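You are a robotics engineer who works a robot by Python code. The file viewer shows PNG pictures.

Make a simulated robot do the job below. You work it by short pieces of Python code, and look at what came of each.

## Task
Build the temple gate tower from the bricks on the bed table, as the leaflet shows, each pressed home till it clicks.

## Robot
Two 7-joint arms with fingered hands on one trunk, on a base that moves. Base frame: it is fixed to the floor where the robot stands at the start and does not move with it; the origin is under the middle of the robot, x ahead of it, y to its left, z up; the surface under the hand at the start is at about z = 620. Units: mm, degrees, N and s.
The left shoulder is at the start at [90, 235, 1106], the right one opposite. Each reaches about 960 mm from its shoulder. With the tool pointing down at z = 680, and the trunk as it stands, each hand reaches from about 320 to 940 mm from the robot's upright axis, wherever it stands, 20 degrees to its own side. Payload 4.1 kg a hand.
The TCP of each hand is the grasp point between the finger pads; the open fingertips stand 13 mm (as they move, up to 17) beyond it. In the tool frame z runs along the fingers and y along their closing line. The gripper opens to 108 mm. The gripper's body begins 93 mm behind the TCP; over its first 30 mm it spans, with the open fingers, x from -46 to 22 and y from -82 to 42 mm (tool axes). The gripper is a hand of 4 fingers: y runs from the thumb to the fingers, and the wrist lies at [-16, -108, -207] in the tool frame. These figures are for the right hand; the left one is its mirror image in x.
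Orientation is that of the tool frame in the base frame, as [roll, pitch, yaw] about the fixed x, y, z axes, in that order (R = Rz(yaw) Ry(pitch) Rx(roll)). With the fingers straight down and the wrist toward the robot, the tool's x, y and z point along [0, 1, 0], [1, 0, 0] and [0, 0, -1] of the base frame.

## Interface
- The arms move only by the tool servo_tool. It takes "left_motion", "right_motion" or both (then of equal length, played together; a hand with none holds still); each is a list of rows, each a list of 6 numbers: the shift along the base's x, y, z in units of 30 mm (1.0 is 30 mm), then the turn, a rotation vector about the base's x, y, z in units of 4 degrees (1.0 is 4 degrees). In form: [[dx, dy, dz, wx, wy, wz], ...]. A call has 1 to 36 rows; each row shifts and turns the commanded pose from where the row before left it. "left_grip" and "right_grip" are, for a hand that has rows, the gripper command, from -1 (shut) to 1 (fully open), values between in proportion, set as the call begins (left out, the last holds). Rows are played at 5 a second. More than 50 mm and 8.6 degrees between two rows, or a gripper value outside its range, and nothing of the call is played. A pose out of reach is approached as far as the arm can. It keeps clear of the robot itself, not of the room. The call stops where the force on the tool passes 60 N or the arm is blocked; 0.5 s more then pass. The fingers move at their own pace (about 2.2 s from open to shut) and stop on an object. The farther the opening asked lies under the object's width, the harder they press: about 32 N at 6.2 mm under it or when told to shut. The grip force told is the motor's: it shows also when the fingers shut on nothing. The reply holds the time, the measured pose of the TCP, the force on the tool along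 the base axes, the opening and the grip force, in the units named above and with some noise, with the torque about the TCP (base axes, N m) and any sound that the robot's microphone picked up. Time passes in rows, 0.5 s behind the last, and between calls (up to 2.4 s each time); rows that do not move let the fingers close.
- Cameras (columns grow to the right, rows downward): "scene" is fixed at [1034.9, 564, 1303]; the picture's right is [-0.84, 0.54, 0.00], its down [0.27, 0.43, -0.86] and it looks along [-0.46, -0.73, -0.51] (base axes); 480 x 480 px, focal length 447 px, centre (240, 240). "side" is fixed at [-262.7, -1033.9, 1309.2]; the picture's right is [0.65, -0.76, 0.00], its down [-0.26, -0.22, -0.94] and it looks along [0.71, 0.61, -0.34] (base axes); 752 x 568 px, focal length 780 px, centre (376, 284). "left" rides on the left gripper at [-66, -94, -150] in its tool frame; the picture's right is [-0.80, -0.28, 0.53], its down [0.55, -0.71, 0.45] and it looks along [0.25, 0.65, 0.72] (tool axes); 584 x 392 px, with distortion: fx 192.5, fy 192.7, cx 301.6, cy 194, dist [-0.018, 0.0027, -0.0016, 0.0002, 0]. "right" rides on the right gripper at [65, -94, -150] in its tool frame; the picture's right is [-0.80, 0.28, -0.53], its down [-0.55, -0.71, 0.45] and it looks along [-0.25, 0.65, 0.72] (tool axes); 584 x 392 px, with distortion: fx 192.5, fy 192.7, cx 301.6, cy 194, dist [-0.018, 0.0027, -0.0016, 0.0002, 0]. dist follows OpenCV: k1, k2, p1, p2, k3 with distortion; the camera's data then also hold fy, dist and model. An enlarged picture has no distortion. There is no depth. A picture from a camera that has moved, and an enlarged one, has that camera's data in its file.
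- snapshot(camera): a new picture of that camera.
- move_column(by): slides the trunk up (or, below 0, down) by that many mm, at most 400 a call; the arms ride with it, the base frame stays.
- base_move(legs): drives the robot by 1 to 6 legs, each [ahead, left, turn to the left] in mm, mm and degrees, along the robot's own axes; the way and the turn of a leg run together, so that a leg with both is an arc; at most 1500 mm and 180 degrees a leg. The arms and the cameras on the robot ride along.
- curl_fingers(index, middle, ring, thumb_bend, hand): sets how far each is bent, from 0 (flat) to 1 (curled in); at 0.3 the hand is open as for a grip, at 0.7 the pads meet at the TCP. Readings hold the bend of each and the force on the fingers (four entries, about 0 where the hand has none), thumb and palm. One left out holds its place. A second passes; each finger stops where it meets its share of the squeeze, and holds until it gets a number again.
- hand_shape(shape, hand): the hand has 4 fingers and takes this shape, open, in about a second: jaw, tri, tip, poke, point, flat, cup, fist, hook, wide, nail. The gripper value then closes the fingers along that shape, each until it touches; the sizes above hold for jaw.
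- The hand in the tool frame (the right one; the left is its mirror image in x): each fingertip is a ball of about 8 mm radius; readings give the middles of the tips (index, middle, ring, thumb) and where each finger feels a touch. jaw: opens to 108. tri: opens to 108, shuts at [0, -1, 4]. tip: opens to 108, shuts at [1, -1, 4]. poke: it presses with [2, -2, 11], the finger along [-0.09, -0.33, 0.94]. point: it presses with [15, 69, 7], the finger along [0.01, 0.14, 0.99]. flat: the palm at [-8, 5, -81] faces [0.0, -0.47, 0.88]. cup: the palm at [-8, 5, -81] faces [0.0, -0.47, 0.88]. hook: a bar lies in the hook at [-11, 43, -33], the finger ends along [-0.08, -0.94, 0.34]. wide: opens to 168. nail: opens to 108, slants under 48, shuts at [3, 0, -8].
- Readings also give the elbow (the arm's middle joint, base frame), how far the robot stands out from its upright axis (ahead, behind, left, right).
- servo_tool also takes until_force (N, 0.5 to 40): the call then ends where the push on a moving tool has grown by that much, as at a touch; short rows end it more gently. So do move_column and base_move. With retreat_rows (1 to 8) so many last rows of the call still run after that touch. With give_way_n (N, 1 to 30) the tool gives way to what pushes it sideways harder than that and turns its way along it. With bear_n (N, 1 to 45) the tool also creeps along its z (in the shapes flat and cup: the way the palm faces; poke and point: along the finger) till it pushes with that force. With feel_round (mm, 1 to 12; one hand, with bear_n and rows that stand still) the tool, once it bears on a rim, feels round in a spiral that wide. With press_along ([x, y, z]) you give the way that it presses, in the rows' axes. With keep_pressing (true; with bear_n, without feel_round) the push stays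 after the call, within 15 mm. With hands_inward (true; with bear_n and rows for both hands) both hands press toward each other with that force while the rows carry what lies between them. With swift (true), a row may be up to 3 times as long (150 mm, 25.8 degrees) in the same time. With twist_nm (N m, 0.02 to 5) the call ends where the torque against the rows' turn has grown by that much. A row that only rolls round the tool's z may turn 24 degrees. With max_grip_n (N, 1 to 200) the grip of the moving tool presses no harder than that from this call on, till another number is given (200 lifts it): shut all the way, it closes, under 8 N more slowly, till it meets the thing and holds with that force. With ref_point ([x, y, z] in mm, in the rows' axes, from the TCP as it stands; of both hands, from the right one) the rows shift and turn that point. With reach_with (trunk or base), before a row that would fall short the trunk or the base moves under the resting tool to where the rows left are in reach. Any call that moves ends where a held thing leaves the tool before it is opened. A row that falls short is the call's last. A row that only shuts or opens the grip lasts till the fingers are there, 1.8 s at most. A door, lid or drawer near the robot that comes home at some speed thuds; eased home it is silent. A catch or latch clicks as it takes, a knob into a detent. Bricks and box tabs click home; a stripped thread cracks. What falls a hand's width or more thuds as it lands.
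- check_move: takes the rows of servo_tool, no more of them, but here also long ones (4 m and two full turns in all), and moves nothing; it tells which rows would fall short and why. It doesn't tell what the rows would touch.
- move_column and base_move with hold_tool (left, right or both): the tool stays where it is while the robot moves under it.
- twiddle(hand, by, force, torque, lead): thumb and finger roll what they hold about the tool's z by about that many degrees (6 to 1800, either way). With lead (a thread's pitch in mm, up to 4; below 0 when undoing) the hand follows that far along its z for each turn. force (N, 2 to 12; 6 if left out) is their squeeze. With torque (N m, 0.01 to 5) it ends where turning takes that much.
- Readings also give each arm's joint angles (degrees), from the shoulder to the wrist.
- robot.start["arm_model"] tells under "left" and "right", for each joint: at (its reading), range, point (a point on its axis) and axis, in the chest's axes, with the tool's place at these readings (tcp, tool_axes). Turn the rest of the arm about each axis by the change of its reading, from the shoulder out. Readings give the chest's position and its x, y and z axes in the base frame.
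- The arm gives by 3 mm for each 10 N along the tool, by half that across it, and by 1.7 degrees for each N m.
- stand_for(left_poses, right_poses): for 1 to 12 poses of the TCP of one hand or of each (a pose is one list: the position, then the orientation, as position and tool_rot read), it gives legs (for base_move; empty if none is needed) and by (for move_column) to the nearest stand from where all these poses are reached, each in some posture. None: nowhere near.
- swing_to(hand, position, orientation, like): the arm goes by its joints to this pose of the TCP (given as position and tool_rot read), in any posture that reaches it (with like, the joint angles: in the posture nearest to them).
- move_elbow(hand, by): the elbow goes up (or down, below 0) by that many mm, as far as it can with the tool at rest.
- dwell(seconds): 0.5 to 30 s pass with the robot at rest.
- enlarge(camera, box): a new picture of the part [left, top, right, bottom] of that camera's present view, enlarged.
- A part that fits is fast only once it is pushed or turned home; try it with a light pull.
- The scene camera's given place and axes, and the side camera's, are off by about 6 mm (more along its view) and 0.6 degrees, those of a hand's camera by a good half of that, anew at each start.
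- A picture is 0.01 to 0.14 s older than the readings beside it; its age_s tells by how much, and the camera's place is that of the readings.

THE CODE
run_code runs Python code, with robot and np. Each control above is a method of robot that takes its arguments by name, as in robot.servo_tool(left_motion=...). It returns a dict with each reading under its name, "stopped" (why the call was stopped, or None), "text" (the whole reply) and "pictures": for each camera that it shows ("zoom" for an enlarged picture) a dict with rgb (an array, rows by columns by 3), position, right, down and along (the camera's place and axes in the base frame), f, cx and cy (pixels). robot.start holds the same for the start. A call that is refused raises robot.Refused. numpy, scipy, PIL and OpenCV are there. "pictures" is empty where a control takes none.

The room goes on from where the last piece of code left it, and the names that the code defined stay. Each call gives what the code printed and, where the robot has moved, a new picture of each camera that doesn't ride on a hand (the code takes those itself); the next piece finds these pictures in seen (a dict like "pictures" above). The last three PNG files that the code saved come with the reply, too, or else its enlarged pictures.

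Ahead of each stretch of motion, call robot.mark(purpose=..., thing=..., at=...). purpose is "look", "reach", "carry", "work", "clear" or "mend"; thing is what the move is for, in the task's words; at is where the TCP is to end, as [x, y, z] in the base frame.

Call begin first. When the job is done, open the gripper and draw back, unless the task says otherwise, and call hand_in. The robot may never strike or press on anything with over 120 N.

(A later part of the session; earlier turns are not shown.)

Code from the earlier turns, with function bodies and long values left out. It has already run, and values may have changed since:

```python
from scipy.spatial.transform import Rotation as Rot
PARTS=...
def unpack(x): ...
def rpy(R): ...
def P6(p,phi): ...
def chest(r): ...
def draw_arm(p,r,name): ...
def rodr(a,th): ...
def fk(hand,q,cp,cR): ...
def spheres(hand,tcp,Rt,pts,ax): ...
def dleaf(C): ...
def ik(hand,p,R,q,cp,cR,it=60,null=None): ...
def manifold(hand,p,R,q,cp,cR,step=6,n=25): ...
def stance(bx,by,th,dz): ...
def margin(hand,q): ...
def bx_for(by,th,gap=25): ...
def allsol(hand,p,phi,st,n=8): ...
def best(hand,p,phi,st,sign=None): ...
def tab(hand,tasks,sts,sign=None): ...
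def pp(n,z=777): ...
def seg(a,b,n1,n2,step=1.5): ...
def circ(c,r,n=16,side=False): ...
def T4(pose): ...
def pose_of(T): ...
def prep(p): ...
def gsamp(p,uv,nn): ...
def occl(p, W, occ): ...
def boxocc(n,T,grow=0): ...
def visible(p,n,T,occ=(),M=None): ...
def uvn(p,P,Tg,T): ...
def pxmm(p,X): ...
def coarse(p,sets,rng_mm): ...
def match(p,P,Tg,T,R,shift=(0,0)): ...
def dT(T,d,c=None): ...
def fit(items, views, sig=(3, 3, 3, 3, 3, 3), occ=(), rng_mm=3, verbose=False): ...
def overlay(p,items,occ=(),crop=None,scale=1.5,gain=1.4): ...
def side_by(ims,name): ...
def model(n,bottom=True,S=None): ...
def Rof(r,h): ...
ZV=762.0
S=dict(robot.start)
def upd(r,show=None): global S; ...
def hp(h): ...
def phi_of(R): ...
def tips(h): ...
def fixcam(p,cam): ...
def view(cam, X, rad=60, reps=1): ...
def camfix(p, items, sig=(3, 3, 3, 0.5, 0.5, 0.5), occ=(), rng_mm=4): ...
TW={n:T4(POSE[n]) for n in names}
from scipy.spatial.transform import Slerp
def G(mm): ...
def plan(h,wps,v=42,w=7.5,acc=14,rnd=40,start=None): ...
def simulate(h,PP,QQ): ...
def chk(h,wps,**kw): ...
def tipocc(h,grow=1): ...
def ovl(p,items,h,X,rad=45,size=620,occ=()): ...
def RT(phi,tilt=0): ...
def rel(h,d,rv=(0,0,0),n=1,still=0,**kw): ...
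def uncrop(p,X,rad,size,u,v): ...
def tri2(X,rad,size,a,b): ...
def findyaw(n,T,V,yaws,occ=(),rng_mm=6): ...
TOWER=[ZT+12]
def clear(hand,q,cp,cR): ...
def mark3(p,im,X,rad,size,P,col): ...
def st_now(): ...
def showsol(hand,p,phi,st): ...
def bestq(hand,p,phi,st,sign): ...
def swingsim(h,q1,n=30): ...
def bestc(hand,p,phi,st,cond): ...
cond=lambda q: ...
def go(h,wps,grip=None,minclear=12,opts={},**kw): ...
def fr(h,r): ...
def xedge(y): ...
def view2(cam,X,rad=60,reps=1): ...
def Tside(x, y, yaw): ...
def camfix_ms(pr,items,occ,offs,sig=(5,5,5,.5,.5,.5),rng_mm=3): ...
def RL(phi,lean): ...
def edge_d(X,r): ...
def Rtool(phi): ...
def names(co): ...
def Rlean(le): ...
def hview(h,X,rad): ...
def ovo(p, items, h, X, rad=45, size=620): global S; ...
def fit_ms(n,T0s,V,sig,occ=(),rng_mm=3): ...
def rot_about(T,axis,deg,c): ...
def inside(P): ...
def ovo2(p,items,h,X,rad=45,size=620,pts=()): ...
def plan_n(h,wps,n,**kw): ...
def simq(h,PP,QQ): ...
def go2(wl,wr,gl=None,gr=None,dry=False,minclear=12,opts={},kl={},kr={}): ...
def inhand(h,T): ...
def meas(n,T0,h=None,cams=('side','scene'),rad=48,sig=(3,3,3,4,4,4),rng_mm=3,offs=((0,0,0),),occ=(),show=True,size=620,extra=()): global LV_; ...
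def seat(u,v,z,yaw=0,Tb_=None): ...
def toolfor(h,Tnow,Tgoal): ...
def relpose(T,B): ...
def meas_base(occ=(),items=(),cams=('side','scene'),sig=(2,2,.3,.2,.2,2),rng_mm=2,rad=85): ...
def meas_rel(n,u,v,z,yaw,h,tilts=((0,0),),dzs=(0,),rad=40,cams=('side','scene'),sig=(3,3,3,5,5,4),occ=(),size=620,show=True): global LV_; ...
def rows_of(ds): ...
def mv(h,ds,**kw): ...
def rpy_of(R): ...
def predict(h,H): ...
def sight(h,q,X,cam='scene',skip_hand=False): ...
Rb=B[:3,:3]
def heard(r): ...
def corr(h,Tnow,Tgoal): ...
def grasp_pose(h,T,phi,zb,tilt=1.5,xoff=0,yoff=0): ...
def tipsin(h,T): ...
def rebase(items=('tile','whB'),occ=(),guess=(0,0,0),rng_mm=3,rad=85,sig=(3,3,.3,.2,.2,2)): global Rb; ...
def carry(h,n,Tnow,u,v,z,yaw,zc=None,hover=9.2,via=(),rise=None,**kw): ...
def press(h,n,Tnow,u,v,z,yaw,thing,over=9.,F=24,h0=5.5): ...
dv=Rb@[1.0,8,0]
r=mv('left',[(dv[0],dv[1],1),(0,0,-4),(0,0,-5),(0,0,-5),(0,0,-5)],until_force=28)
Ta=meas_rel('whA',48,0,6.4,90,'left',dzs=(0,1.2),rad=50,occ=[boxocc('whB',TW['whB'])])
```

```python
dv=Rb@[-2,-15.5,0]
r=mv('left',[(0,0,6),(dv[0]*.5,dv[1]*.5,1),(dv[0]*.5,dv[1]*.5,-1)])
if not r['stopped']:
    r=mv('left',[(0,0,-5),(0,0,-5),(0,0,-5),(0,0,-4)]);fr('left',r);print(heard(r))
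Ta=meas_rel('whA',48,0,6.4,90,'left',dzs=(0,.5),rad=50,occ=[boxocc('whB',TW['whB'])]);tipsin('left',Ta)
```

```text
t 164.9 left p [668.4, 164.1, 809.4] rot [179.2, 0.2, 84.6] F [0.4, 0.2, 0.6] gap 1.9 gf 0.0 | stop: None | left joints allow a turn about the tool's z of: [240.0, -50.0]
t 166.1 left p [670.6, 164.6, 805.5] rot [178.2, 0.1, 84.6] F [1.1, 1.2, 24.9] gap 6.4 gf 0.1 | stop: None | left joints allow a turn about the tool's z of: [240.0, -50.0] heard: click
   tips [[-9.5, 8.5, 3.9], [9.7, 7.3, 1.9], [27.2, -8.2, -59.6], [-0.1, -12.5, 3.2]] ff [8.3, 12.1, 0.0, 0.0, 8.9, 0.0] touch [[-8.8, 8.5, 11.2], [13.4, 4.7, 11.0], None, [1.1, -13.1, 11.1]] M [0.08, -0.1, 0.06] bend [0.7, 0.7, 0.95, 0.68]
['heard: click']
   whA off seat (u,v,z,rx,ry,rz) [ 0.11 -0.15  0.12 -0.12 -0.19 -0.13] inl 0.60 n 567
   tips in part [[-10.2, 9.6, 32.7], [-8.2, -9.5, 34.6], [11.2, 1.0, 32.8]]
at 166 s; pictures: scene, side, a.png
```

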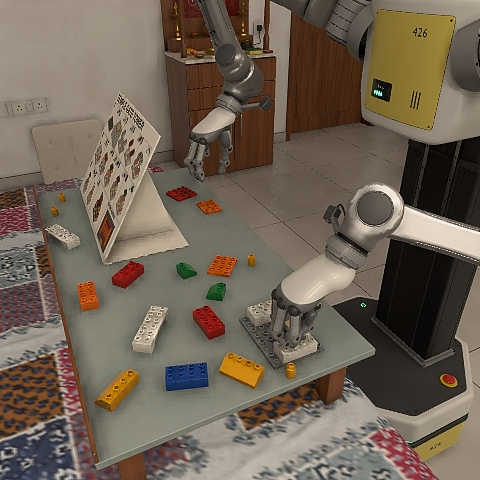

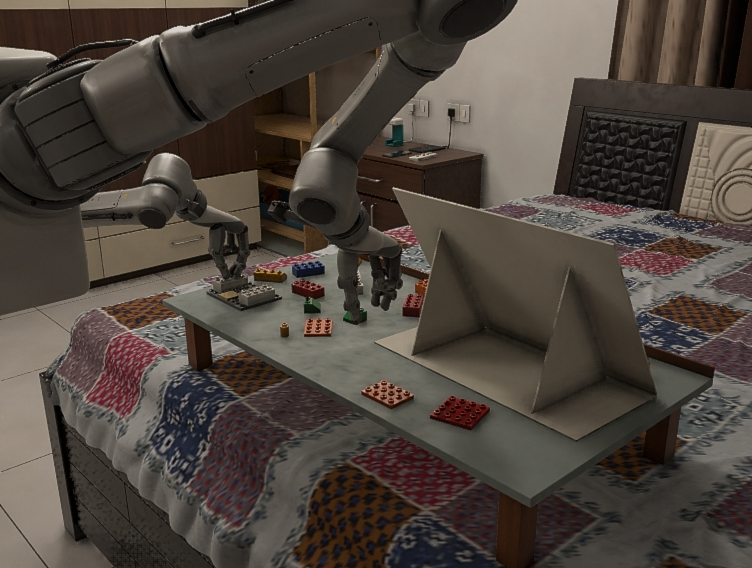

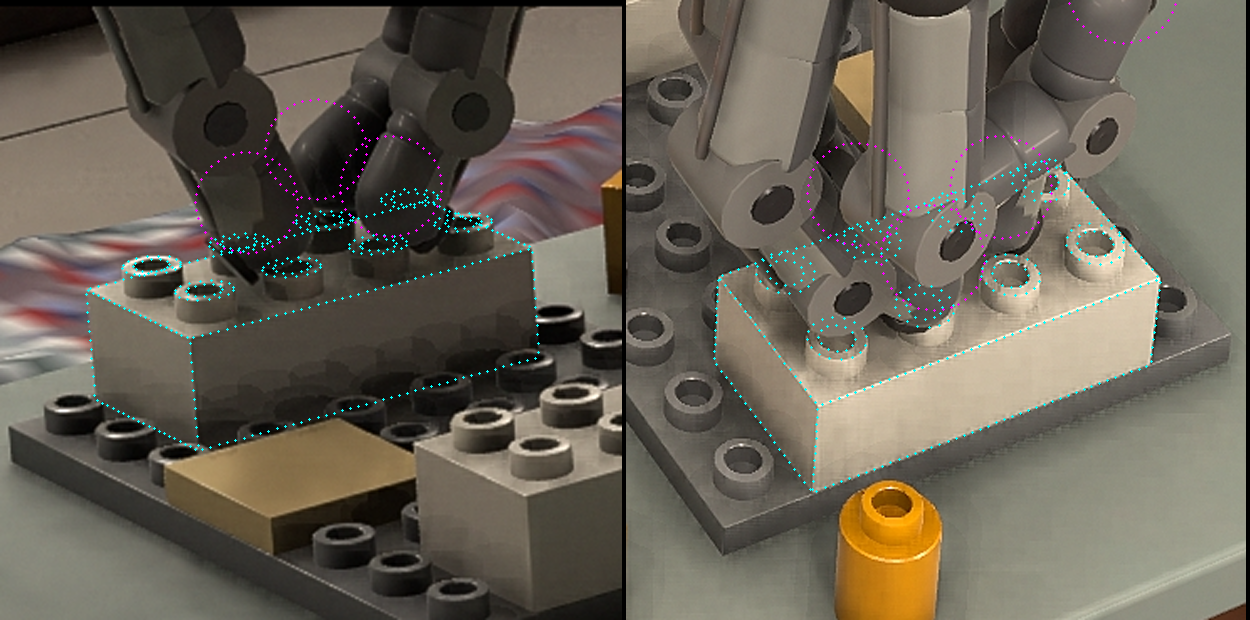

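```python
TW['whA']=seat(48,0,6.4,90)
robot.mark(purpose='clear',thing='white 2x4 brick',at=[670,164,815])
r=mv('left',[(0,0,10),(0,0,9),(0,0,5)])
Vs=rebase(items=('tile','whB','whA'),occ=tipocc('left'),rng_mm=4)
TW['redA']=meas('redA',TW['redA'],None,sig=(2,2,.2,.2,.2,2),show=False)
Pg,Rg=grasp_pose('left',TW['redA'],pose_of(TW['redA'])[3]-90,13.5,1.5,xoff=.6)
p0,R0=hp('left')
robot.mark(purpose='reach',thing='red 2x4 brick',at=[float(a) for a in Pg])
r=go('left',[(p0+[10,-15,12],None),(Pg+[0,0,42],Rg),(Pg,Rg)],grip=48,rnd=25);fr('left',r);tipsin('left',TW['redA'])
X=TW['redA'][:3,3]+[0,0,10]
side_by([ovo(p,[('redA',TW['redA'])],'left',X,55,620) for p in [view2('side',X,55),view2('scene',X,55)]],'a.png')
```

```text
t 167.2 left p [668.1, 164.5, 816.0] rot [179.2, 0.3, 84.6] F [0.5, -0.2, 0.8] gap 2.9 gf 0.1 | stop: None | left joints allow a turn about the tool's z of: [240.0, -50.0]
   base [664.95 118.91 762.07  82.67] d [ 0.07  0.04  0.04  0.04 -0.02 -0.03] inl 0.69 n 3053
   redA at [756.27  30.38 762.03] rpy [-0.1  0.  87.8] inl 0.76 n 854
t 169.9 left p [752.9, 29.7, 780.0] rot [178.5, 0.0, 87.7] F [0.2, 0.2, -0.4] gap 45.2 gf 0.0 | stop: None | left joints allow a turn about the tool's z of: [230.0, -60.0]
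   err [ 1.65 -1.22 -0.08] q [32.9, 35.1, -45.8, 104.8, 14.8, -79.6, 61.3] clear 97 sim 96
   tips [[-9.3, 32.0, 4.7], [9.1, 32.2, 3.4], [27.2, -8.2, -59.6], [2.3, -33.1, 2.7]] ff [0.1, 0.1, 0.1, 0.0, 0.1, 0.0] touch None M [0.01, -0.01, -0.01] bend [0.52, 0.52, 0.95, 0.53]
   tips in part [[-8.8, -30.3, 13.5], [9.6, -30.5, 14.8], [2.9, 34.8, 13.9]]
at 170 s; pictures: scene, side, a.png
```

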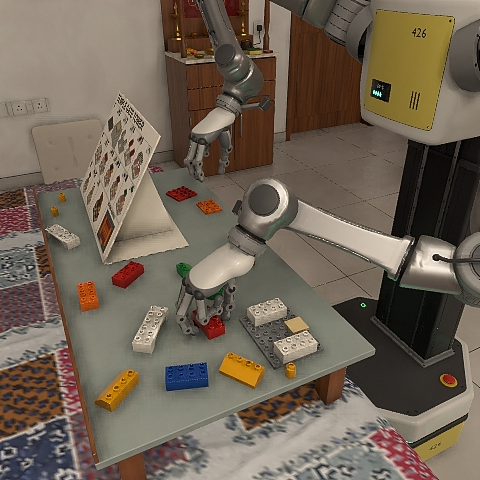

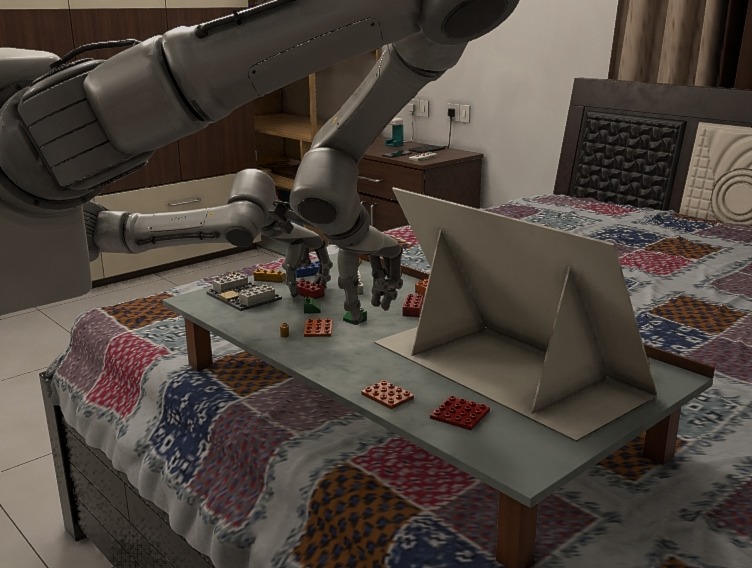

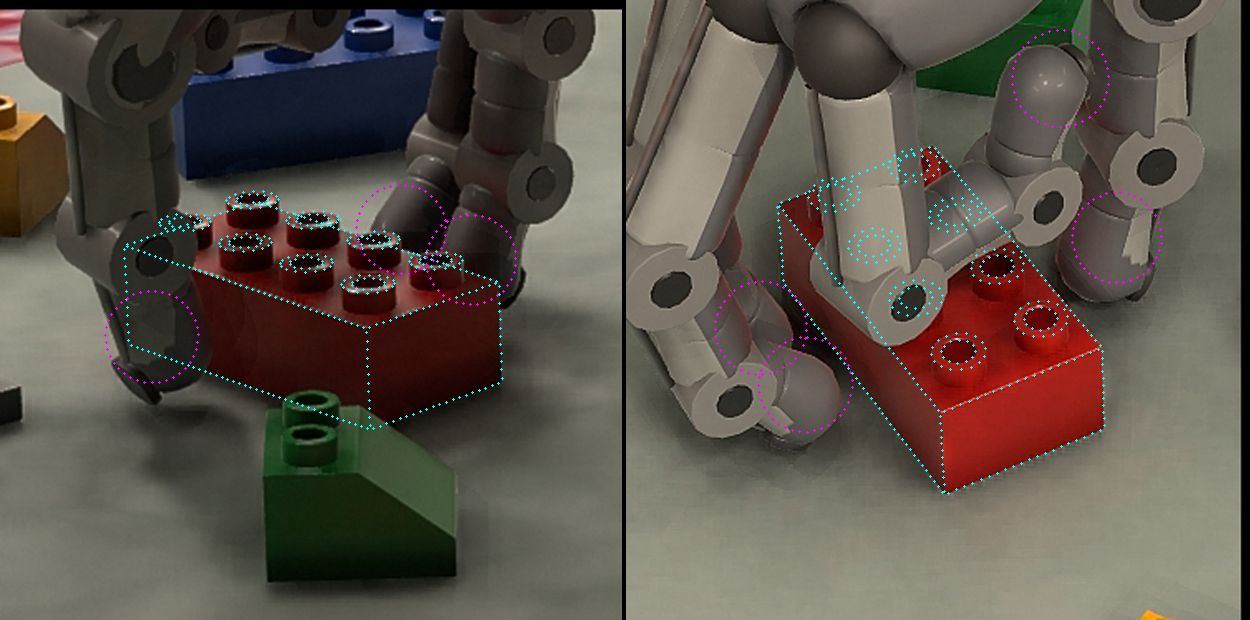

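```python
TOWER[0]=ZV+30
r=mv('left',[(0,0,0)],left_grip=-1,max_grip_n=22);fr('left',r)
Ta=meas('redA',TW['redA'],'left',offs=((0,0,0),(-3,0,0)),show=False)
def carry(h,Tnow,u,v,z,yaw,zc=None,hover=9.2,via=(),rise=34):
    Pg,Rg=toolfor(h,Tnow,seat(u,v,z+hover,yaw));p0,R0=hp(h)
    zc=Pg[2]+26 if zc is None else zc
    d=Pg-p0;L=np.hypot(*d[:2]);e=np.r_[d[:2]/L,0]
    wps=[(p0+[0,0,rise],None)]+list(via)
    if not via and zc-p0[2]-rise>20:
        Rm=Slerp([0,1],Rot.from_matrix([R0,Rg]))(.4).as_matrix();wps.append((np.r_[(p0+e*min(25,L*.25))[:2],zc+4],Rm))
    return wps+[(np.r_[Pg[:2],zc],Rg),(Pg,Rg)],Pg
wps,Pg=carry('left',Ta,48,0,25.6,-90);print(phi_of(wps[-1][1]))
if S['left_finger forces'][4]>5:
    robot.mark(purpose='carry',thing='red 2x4 brick',at=[float(a) for a in Pg-[0,0,9]])
    r=go('left',wps,rnd=25);fr('left',r)
    Ta=meas_rel('redA',48,0,25.6,-90,'left',dzs=(7,9,11),rad=50,cams=('side','scene','left'),occ=[boxocc('whB',TW['whB'])]);tipsin('left',Ta)
```

```text
t 171.4 left p [753.0, 29.3, 779.9] rot [178.5, 0.0, 87.7] F [0.0, -0.4, 0.0] gap 24.4 gf 21.6 | stop: None | left joints allow a turn about the tool's z of: [230.0, -60.0]
   tips [[-8.5, 21.0, 4.7], [10.1, 20.6, 4.3], [27.0, -7.3, -64.8], [1.0, -21.6, 3.2]] ff [11.4, 10.3, 0.0, 0.0, 21.8, 0.1] touch [[-8.8, 16.1, 3.8], [9.6, 16.2, 4.0], None, [0.4, -15.2, 3.0]] M [-0.05, -0.03, -0.02] bend [0.6, 0.6, 0.98, 0.61]
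   redA at [757.5   30.14 762.48] rpy [ 0.1 -0.6 87.5] inl 0.64 n 519
   tips in part [[-8.0, -18.2, 12.8], [10.6, -17.7, 13.0], [1.4, 24.5, 13.0]]
-97.13431950227161
t 176.1 left p [670.7, 166.4, 812.3] rot [178.3, 0.6, -7.0] F [0.3, -0.1, -0.6] gap 24.0 gf 21.4 | stop: None | left joints allow a turn about the tool's z of: [140.0, -190.0]
   err [-0.38  1.67  1.99] q [36.6, 64.8, -39.8, 101.2, 105.2, -68.8, -59.5] clear 144 sim 96
   tips [[-9.7, 21.1, 3.4], [9.0, 20.6, 4.8], [28.6, -5.8, -70.9], [1.0, -21.6, 3.2]] ff [11.5, 10.0, 0.0, 0.0, 21.5, 0.0] touch [[-10.6, 16.1, 4.8], [8.7, 15.5, 4.3], None, [0.4, -16.4, 2.7]] M [-0.01, 0.0, 0.0] bend [0.6, 0.6, 1.0, 0.61]
   redA off seat (u,v,z,rx,ry,rz) [ 2.02 -2.86  8.12  0.63  0.27 -0.84] inl 0.74 n 495
   tips in part [[-11.2, -22.1, 13.0], [7.5, -21.3, 11.6], [-1.4, 20.8, 12.1]]
at 176 s; pictures: scene, side, a.png
```

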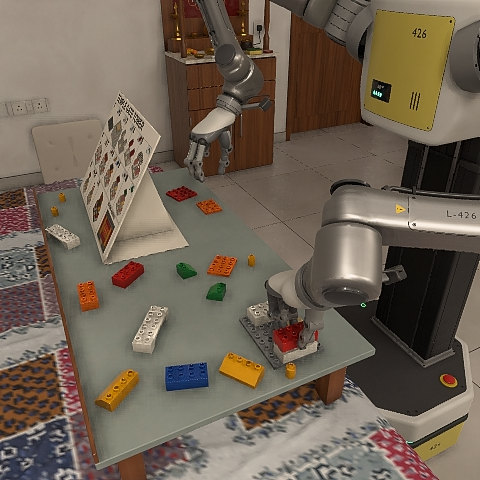

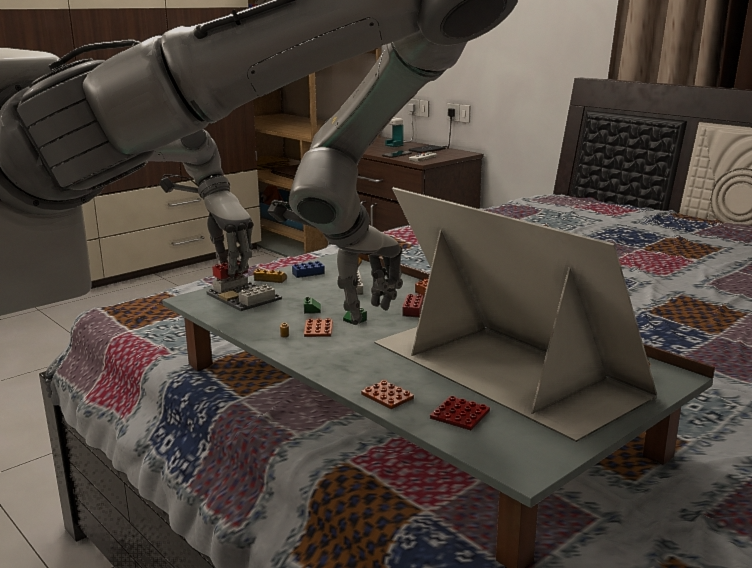

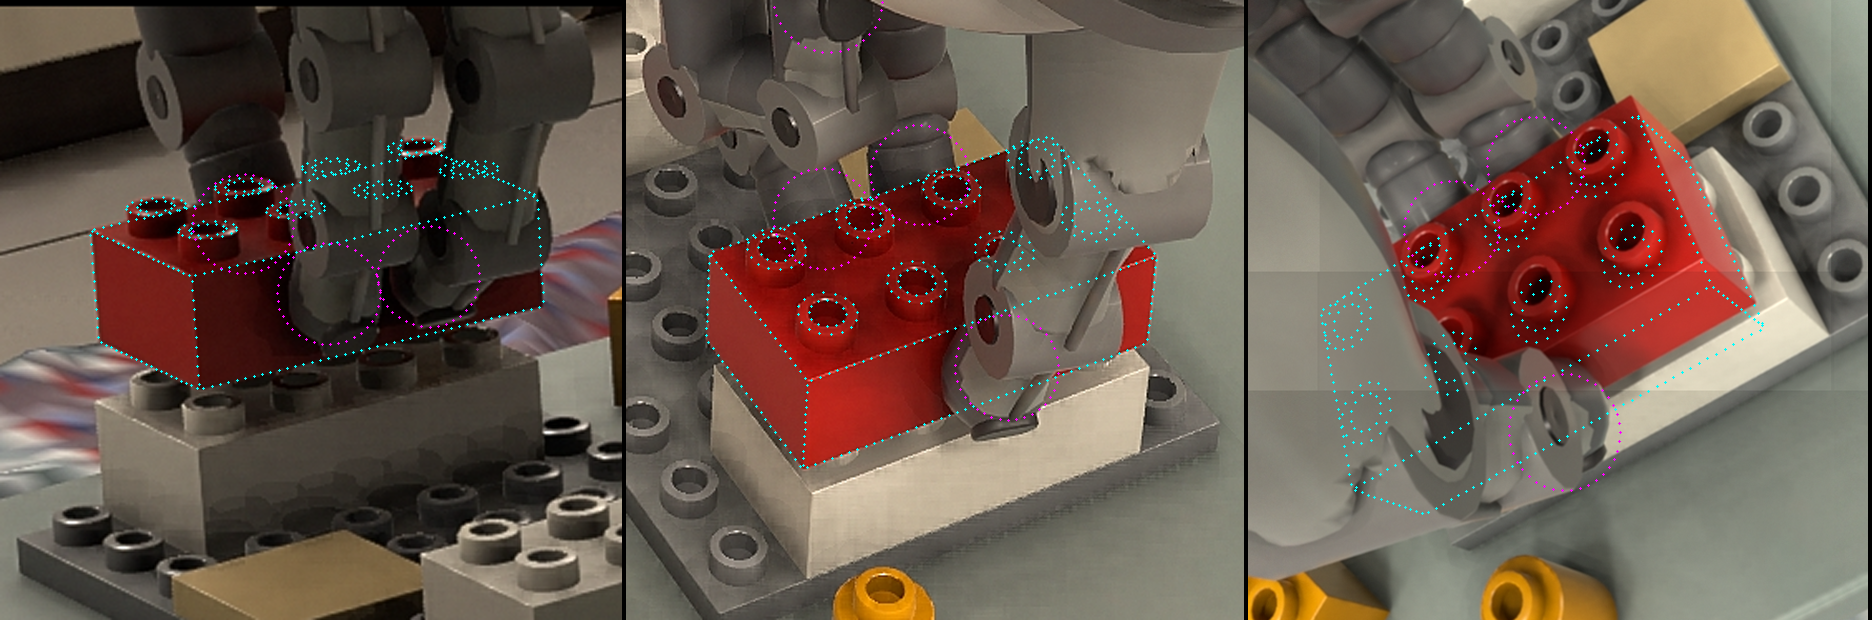

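```python
r=press('left','redA',Ta,48,0,25.6,-90,'red 2x4 brick',over=11,F=30)
Ta=meas_rel('redA',48,0,25.6,-90,'left',dzs=(0,2,3.5),rad=50,occ=[boxocc('whB',TW['whB'])]);tipsin('left',Ta)
```

```text
t 177.6 left p [668.7, 163.9, 804.1] rot [178.4, -0.3, -6.3] F [-1.1, 2.2, 21.4] gap 25.8 gf 22.5 | stop: None | left joints allow a turn about the tool's z of: [150.0, -150.0]
   tips [[-10.2, 20.0, 3.8], [9.5, 19.3, 4.1], [28.6, -5.8, -70.9], [1.0, -21.6, 3.2]] ff [12.2, 11.2, 0.0, 0.0, 25.9, 0.0] touch [[-10.0, 14.5, 3.8], [9.9, 14.9, 3.3], None, [0.2, -15.7, 3.1]] M [0.05, 0.06, 0.07] bend [0.61, 0.61, 1.0, 0.6]
   []
   redA off seat (u,v,z,rx,ry,rz) [ 0.25  0.11  1.71  2.23 -0.01 -0.11] inl 0.72 n 475
   tips in part [[-10.7, -21.9, 10.4], [9.0, -20.9, 11.0], [-0.3, 19.9, 10.3]]
at 178 s; pictures: scene, side, a.png
```

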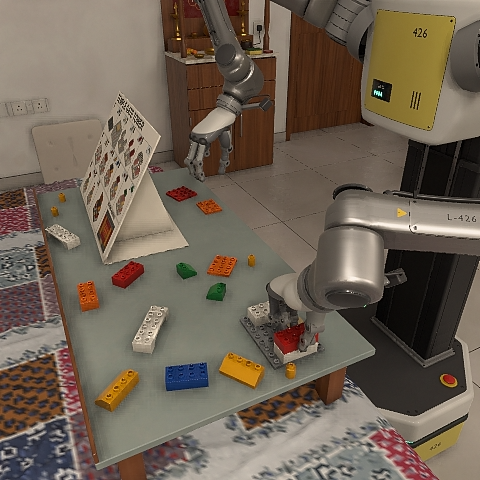

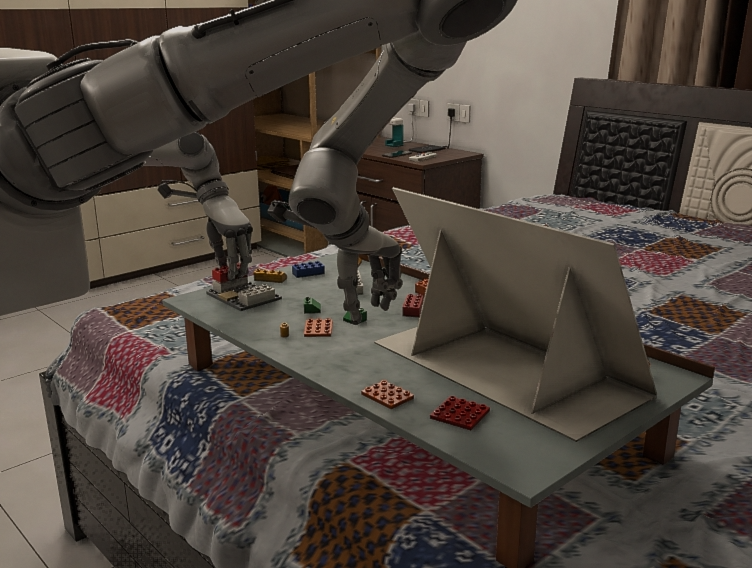

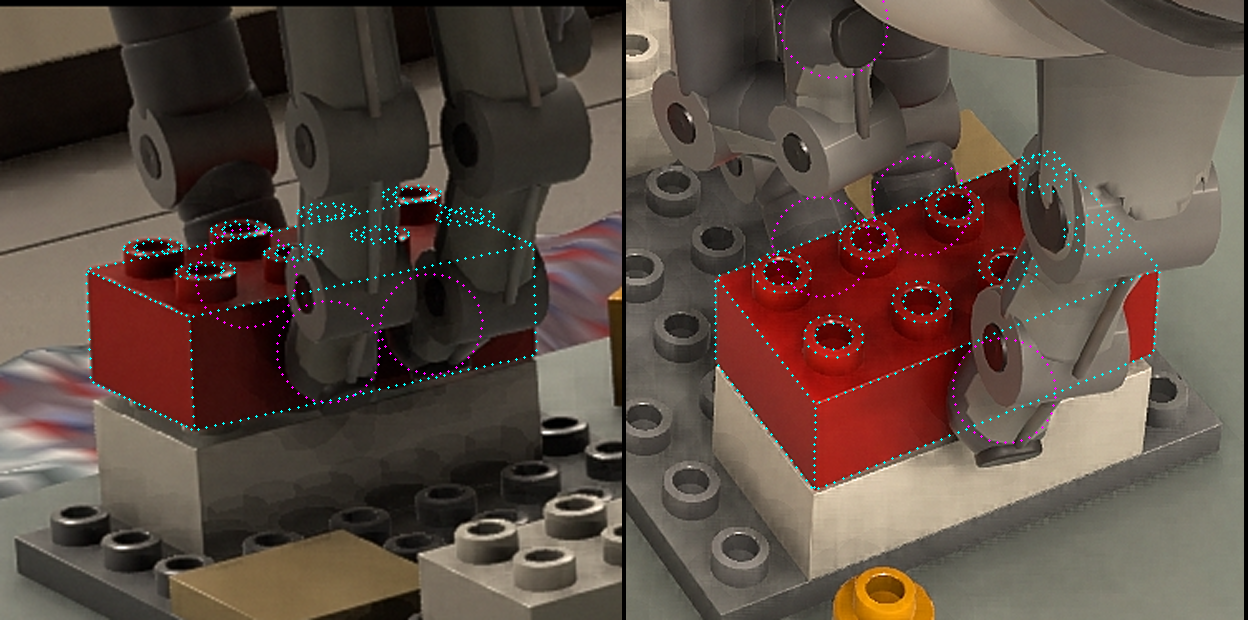

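```python
rv=Rb[:,0]*-3.0
r=mv('left',[(0,0,-2.5,*(rv/2)),(0,0,-2.5,*(rv/2))]);fr('left',r);print(heard(r))
Ta=meas_rel('redA',48,0,25.6,-90,'left',dzs=(0,1.5),rad=50,occ=[boxocc('whB',TW['whB'])]);tipsin('left',Ta)
```

```text
t 178.5 left p [668.7, 164.4, 801.1] rot [178.4, -3.4, -6.2] F [-1.7, 3.1, 22.4] gap 25.9 gf 22.0 | stop: None | left joints allow a turn about the tool's z of: [150.0, -150.0]
   tips [[-10.2, 20.0, 3.8], [9.5, 19.3, 4.1], [28.6, -5.8, -70.9], [0.0, -22.7, 3.0]] ff [12.0, 11.6, 0.0, 0.0, 26.0, 0.0] touch [[-10.1, 15.2, 4.1], [9.3, 15.2, 2.9], None, [1.3, -16.9, 2.5]] M [0.07, 0.02, 0.01] bend [0.61, 0.62, 1.0, 0.59]
[]
   redA off seat (u,v,z,rx,ry,rz) [ 0.24  0.16  1.45  2.71  0.   -0.11] inl 0.72 n 471
   tips in part [[-10.4, -21.4, 7.1], [9.2, -20.3, 8.8], [-1.1, 21.5, 7.7]]
at 178 s; pictures: scene, side, a.png
```

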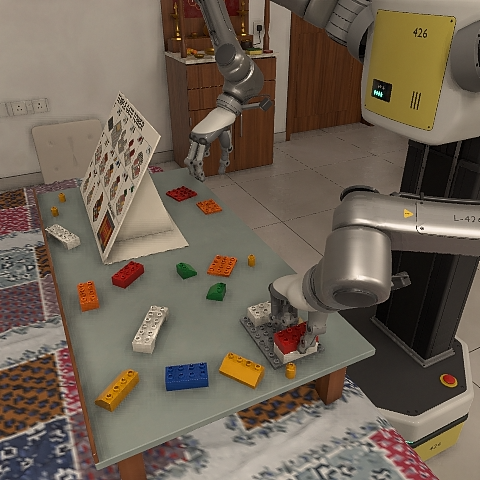

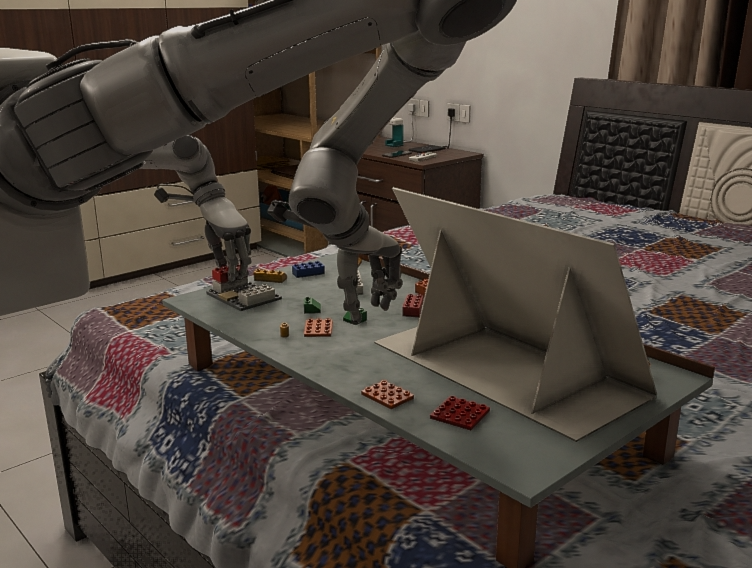

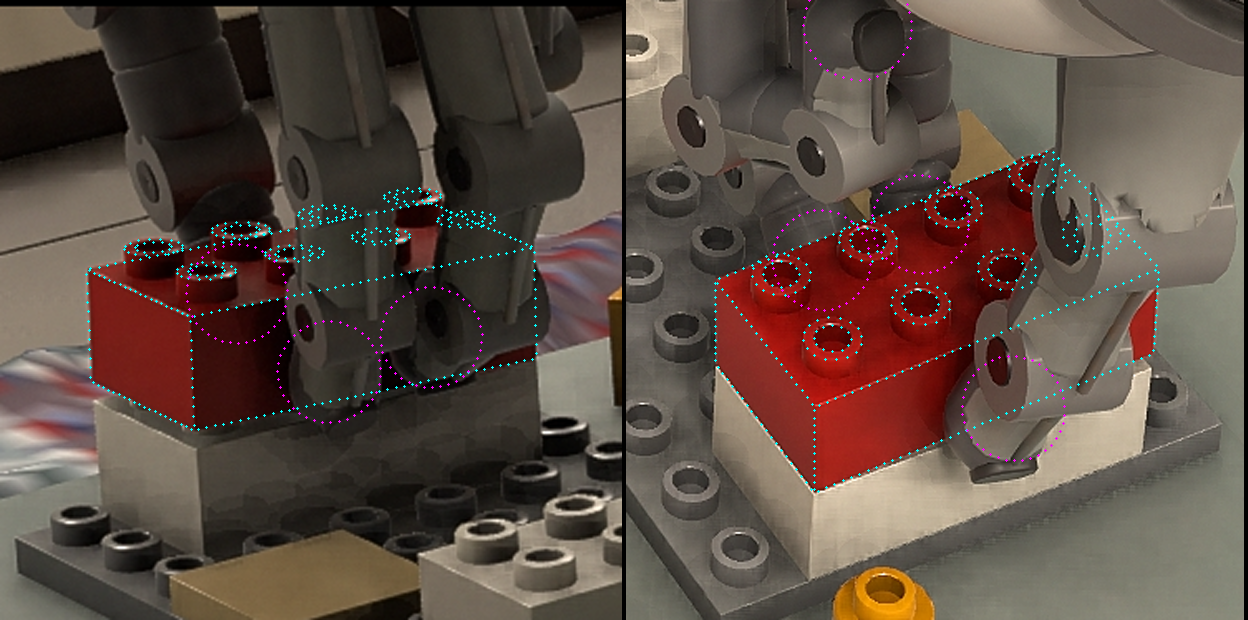

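```python
r=mv('left',[(0,0,6.5,*(-rv/2)),(0,0,6.5,*(-rv/2))])
dv=Rb@[0,7.5,0]
r=mv('left',[(0,0,.5),(0,0,2),(0,0,12),(dv[0]*.4,dv[1]*.4,11),(dv[0]*.6,dv[1]*.6,4)],left_grip=G(36));fr('left',r)
tipsin('left',Ta)
r=mv('left',[(0,0,0)]*3+[(0,0,-3),(0,0,-6),(0,0,-6),(0,0,-6),(0,0,-4)],left_grip=G(4));fr('left',r);print(heard(r))
Ta=meas_rel('redA',48,0,25.6,-90,'left',dzs=(0,1.5),rad=50,occ=[boxocc('whB',TW['whB'])]);tipsin('left',Ta)
```

```text
t 179.4 left p [668.7, 166.2, 802.9] rot [178.4, 0.0, -6.3] F [0.5, -0.6, -0.6] gap 25.2 gf 21.8 | stop: None | left joints allow a turn about the tool's z of: [150.0, -190.0]
t 181.7 left p [660.4, 165.7, 832.0] rot [178.4, 0.0, -6.3] F [-1.0, 0.7, -0.3] gap 36.5 gf 0.0 | stop: None | left joints allow a turn about the tool's z of: [150.0, -140.0]
   tips [[-9.1, 24.9, 3.4], [8.9, 25.0, 2.4], [27.5, -8.3, -60.0], [2.5, -26.0, 3.2]] ff [0.0, 0.1, 0.0, 0.1, 0.1, 0.1] touch None M [0.0, 0.01, 0.02] bend [0.57, 0.57, 0.95, 0.56]
   tips in part [[-19.3, -26.1, 38.7], [-1.4, -25.8, 40.5], [-8.7, 25.0, 38.0]]
t 185.0 left p [660.2, 162.6, 825.0] rot [178.3, -0.1, -6.3] F [-4.8, 3.3, 37.4] gap 4.8 gf 0.1 | stop: None | left joints allow a turn about the tool's z of: [150.0, -140.0] heard: click
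   tips [[-9.4, 6.6, 3.3], [9.7, 8.6, 2.8], [27.5, -8.3, -60.0], [0.4, -13.1, 3.7]] ff [18.8, 5.6, 0.0, 0.0, 15.5, 0.0] touch [[-13.4, 5.9, 11.9], [13.8, 4.9, 11.9], None, [-0.1, -12.8, 11.2]] M [0.07, 0.23, 0.01] bend [0.71, 0.7, 0.95, 0.68]
['heard: click']
   redA off seat (u,v,z,rx,ry,rz) [ 0.87  0.66 -0.09  0.07 -0.01 -0.39] inl 0.65 n 641
   tips in part [[-17.4, -11.6, 33.7], [1.8, -13.1, 34.3], [-8.1, 8.3, 32.7]]
at 185 s; pictures: scene, side, a.png
```

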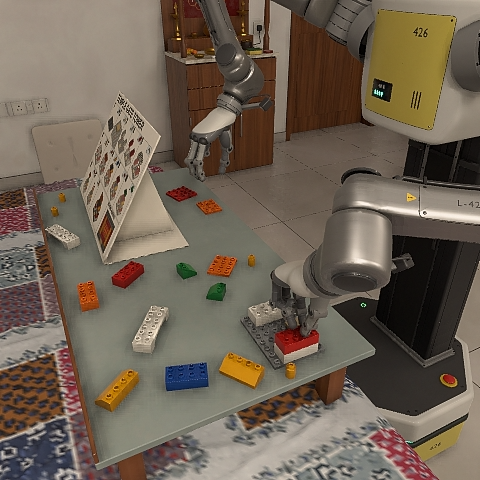

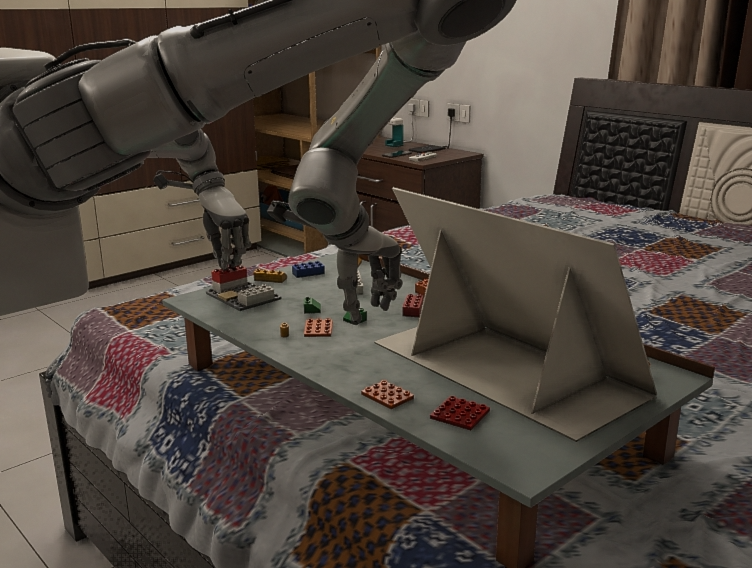

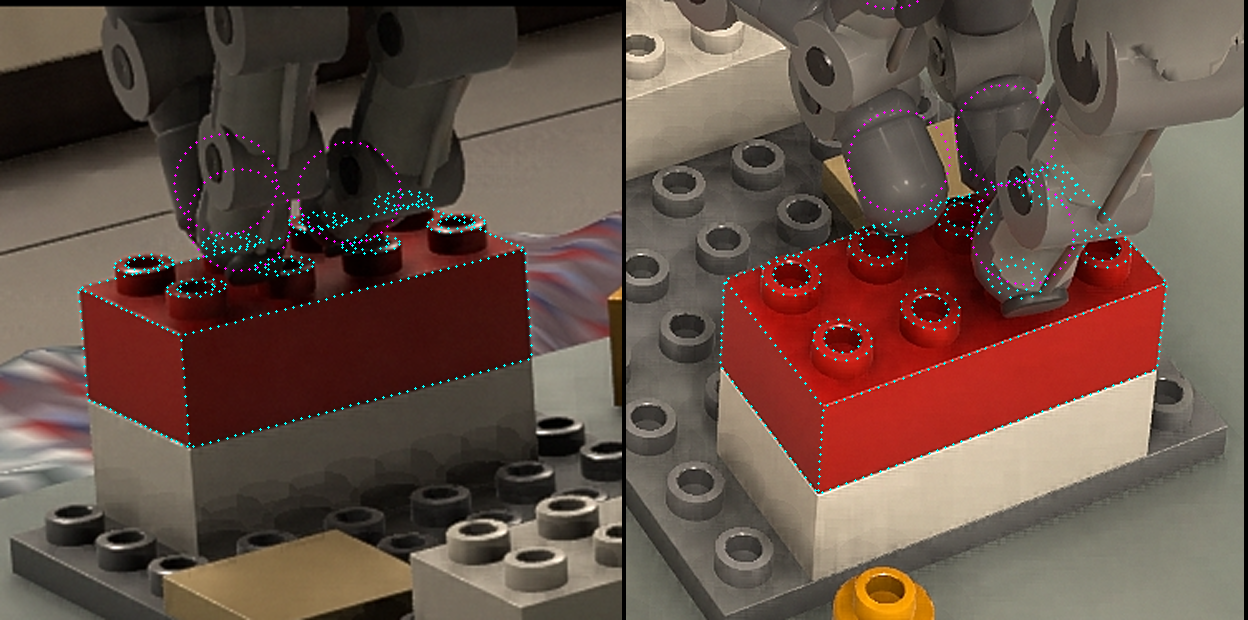

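```python
TW['redA']=seat(48,0,25.6,-90);TOWER[0]=ZV+49
robot.mark(purpose='clear',thing='red 2x4 brick',at=[660,165,835])
r=mv('left',[(0,0,11),(0,0,10),(0,0,6)])
BUILT=['tile','whB','whA','redA']
Vs=rebase(items=tuple(BUILT),occ=tipocc('left'),rng_mm=4)
TW['redB']=meas('redB',TW['redB'],None,sig=(1.5,1.5,.2,.2,.2,2),cams=('scene',),show=False)
Pg,Rg=grasp_pose('left',TW['redB'],pose_of(TW['redB'])[3]-90,14,1.5,xoff=.6)
p0,R0=hp('left')
robot.mark(purpose='reach',thing='red 2x4 brick',at=[float(a) for a in Pg])
r=go('left',[(p0+[20,-20,10],None),(Pg+[0,8,48],Rg),(Pg+[0,0,24],Rg),(Pg,Rg)],grip=48,rnd=25);fr('left',r);tipsin('left',TW['redB'])
X=TW['redB'][:3,3]+[0,0,10]
side_by([ovo(p,[('redB',TW['redB'])],'left',X,55,620) for p in [view2('side',X,55),view2('scene',X,55),hview('left',X,55)]],'a.png')
```

```text
t 186.1 left p [661.3, 166.3, 834.6] rot [178.4, 0.1, -6.3] F [-0.4, 0.0, -1.0] gap 4.9 gf 0.1 | stop: None | left joints allow a turn about the tool's z of: [150.0, -140.0]
   base [664.34 119.75 762.06  82.32] d [-0.61  0.84 -0.01  0.01  0.02 -0.35] inl 0.69 n 3546
   redB at [ 822.09 -185.35  762.02] rpy [-0.1  0.  30.7] inl 0.89 n 431
t 189.2 left p [817.8, -188.1, 779.9] rot [178.9, -0.2, 30.7] F [-0.1, 0.7, 0.0] gap 47.0 gf 0.1 | stop: None | left joints allow a turn about the tool's z of: [40.0, -110.0]
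   err [2.12 1.23 0.52] q [58.3, 20.5, -57.0, 69.9, 58.2, -51.3, 1.2] clear 37 sim 39
   tips [[-9.1, 31.7, 3.7], [9.1, 32.0, 4.0], [27.5, -8.3, -60.0], [3.4, -32.7, 3.0]] ff [0.0, 0.1, 0.0, 0.0, 0.0, 0.0] touch None M [-0.04, -0.01, 0.0] bend [0.52, 0.52, 0.95, 0.53]
   tips in part [[-12.2, -31.6, 14.1], [6.0, -32.0, 13.9], [0.4, 32.7, 13.7]]
at 189 s; pictures: scene, side, a.png
```

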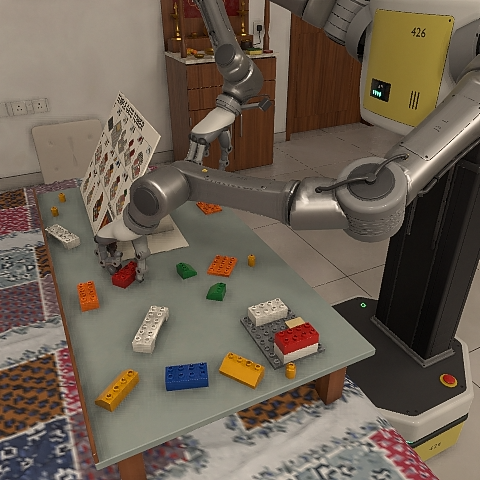

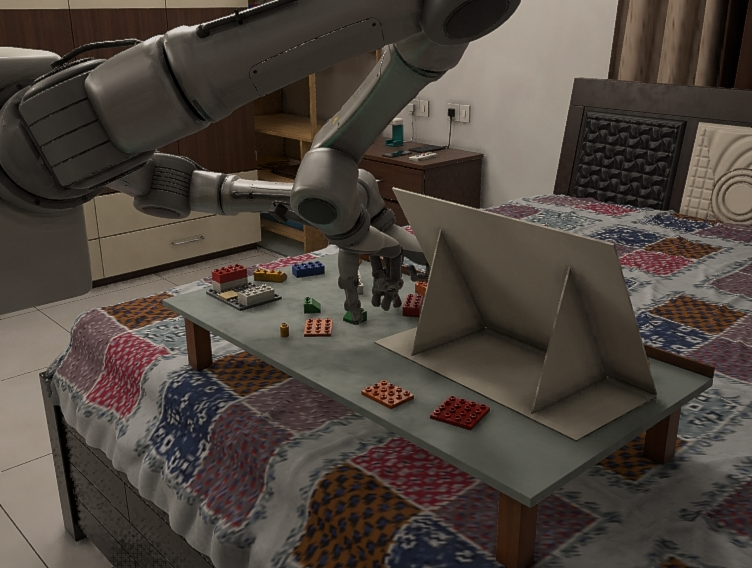

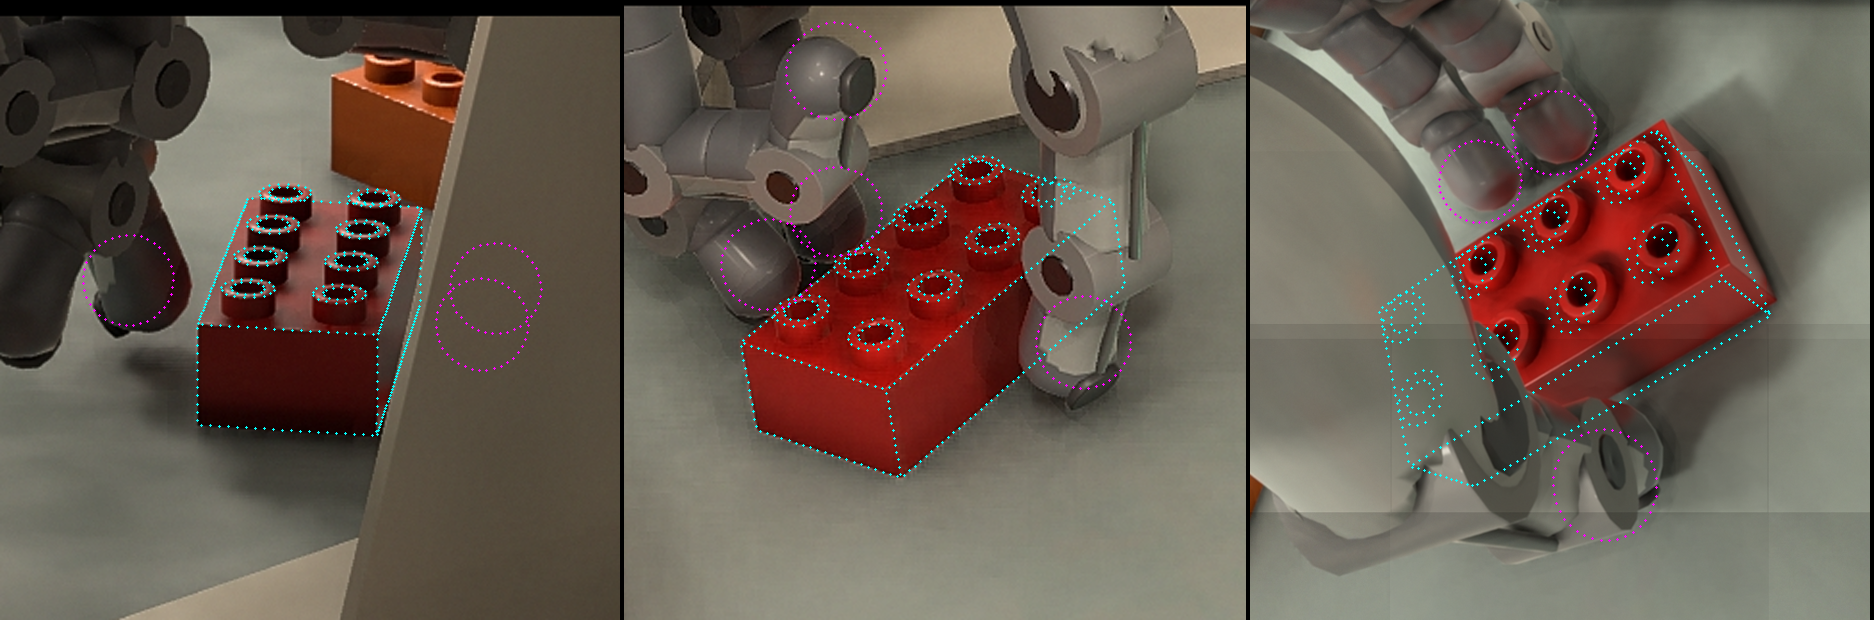

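```python
r=mv('left',[(0,0,0)],left_grip=-1,max_grip_n=200);fr('left',r)
Ta=meas('redB',TW['redB'],'left',offs=((0,0,0),(0,2,0)),cams=('scene',),sig=(3,3,.5,1,1,3),show=False)
p0,R0=hp('left')
wps,Pg=carry('left',Ta,-48,0,25.6,-90,via=[(p0+[-15,40,62],None)]);print(phi_of(wps[-1][1]))
if S['left_finger forces'][4]>5:
    robot.mark(purpose='carry',thing='red 2x4 brick',at=[float(a) for a in Pg-[0,0,9]])
    r=go('left',wps,rnd=25);fr('left',r)
    OC=lambda: [boxocc(n,TW[n]) for n in BUILT if PARTS[n][3]!='r']
    Ta=meas_rel('redB',-48,0,25.6,-90,'left',dzs=(7,9,11),rad=50,cams=('side','scene','left'),occ=OC());tipsin('left',Ta)
```

```text
t 191.3 left p [819.4, -187.8, 779.6] rot [178.6, -0.1, 30.8] F [0.0, -0.4, 0.2] gap 23.4 gf 31.8 | stop: None | left joints allow a turn about the tool's z of: [40.0, -110.0]
   tips [[-9.3, 20.2, 4.0], [8.9, 19.3, 3.3], [27.0, -6.4, -69.6], [1.3, -20.6, 2.2]] ff [14.2, 15.1, 0.1, 0.0, 29.1, 0.1] touch [[-9.1, 16.5, 3.1], [9.8, 15.4, 4.6], None, [0.6, -15.0, 3.2]] M [-0.02, 0.0, 0.02] bend [0.61, 0.61, 1.0, 0.6]
   redB at [ 822.43 -186.18  762.07] rpy [ 0.2 -0.1 30.9] inl 0.73 n 290
   tips in part [[-10.7, -19.8, 13.5], [7.5, -18.9, 14.2], [-0.0, 21.1, 14.1]]
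-97.78333181940684
t 194.9 left p [655.4, 71.2, 815.2] rot [178.5, -0.1, -7.4] F [0.0, -0.3, -0.4] gap 23.0 gf 32.6 | stop: None | left joints allow a turn about the tool's z of: [160.0, -130.0]
   err [-0.37  0.36 -0.83] q [40.4, 59.2, -45.4, 109.1, 96.2, -64.0, -46.2] clear 123 sim 37
   tips [[-9.3, 20.2, 4.0], [8.9, 19.3, 3.3], [26.7, -5.8, -70.6], [1.3, -20.6, 2.2]] ff [14.0, 14.9, 0.1, 0.1, 29.1, 0.1] touch [[-9.1, 14.7, 4.3], [9.3, 15.3, 3.7], None, [0.9, -16.1, 4.0]] M [0.04, 0.02, -0.01] bend [0.61, 0.61, 1.0, 0.6]
   redB off seat (u,v,z,rx,ry,rz) [ 2.78 -0.96  9.64 -0.48  0.13  0.27] inl 0.74 n 504
   tips in part [[-11.1, -22.9, 13.9], [7.1, -22.0, 14.4], [-0.5, 18.0, 14.6]]
at 195 s; pictures: scene, side, a.png
```

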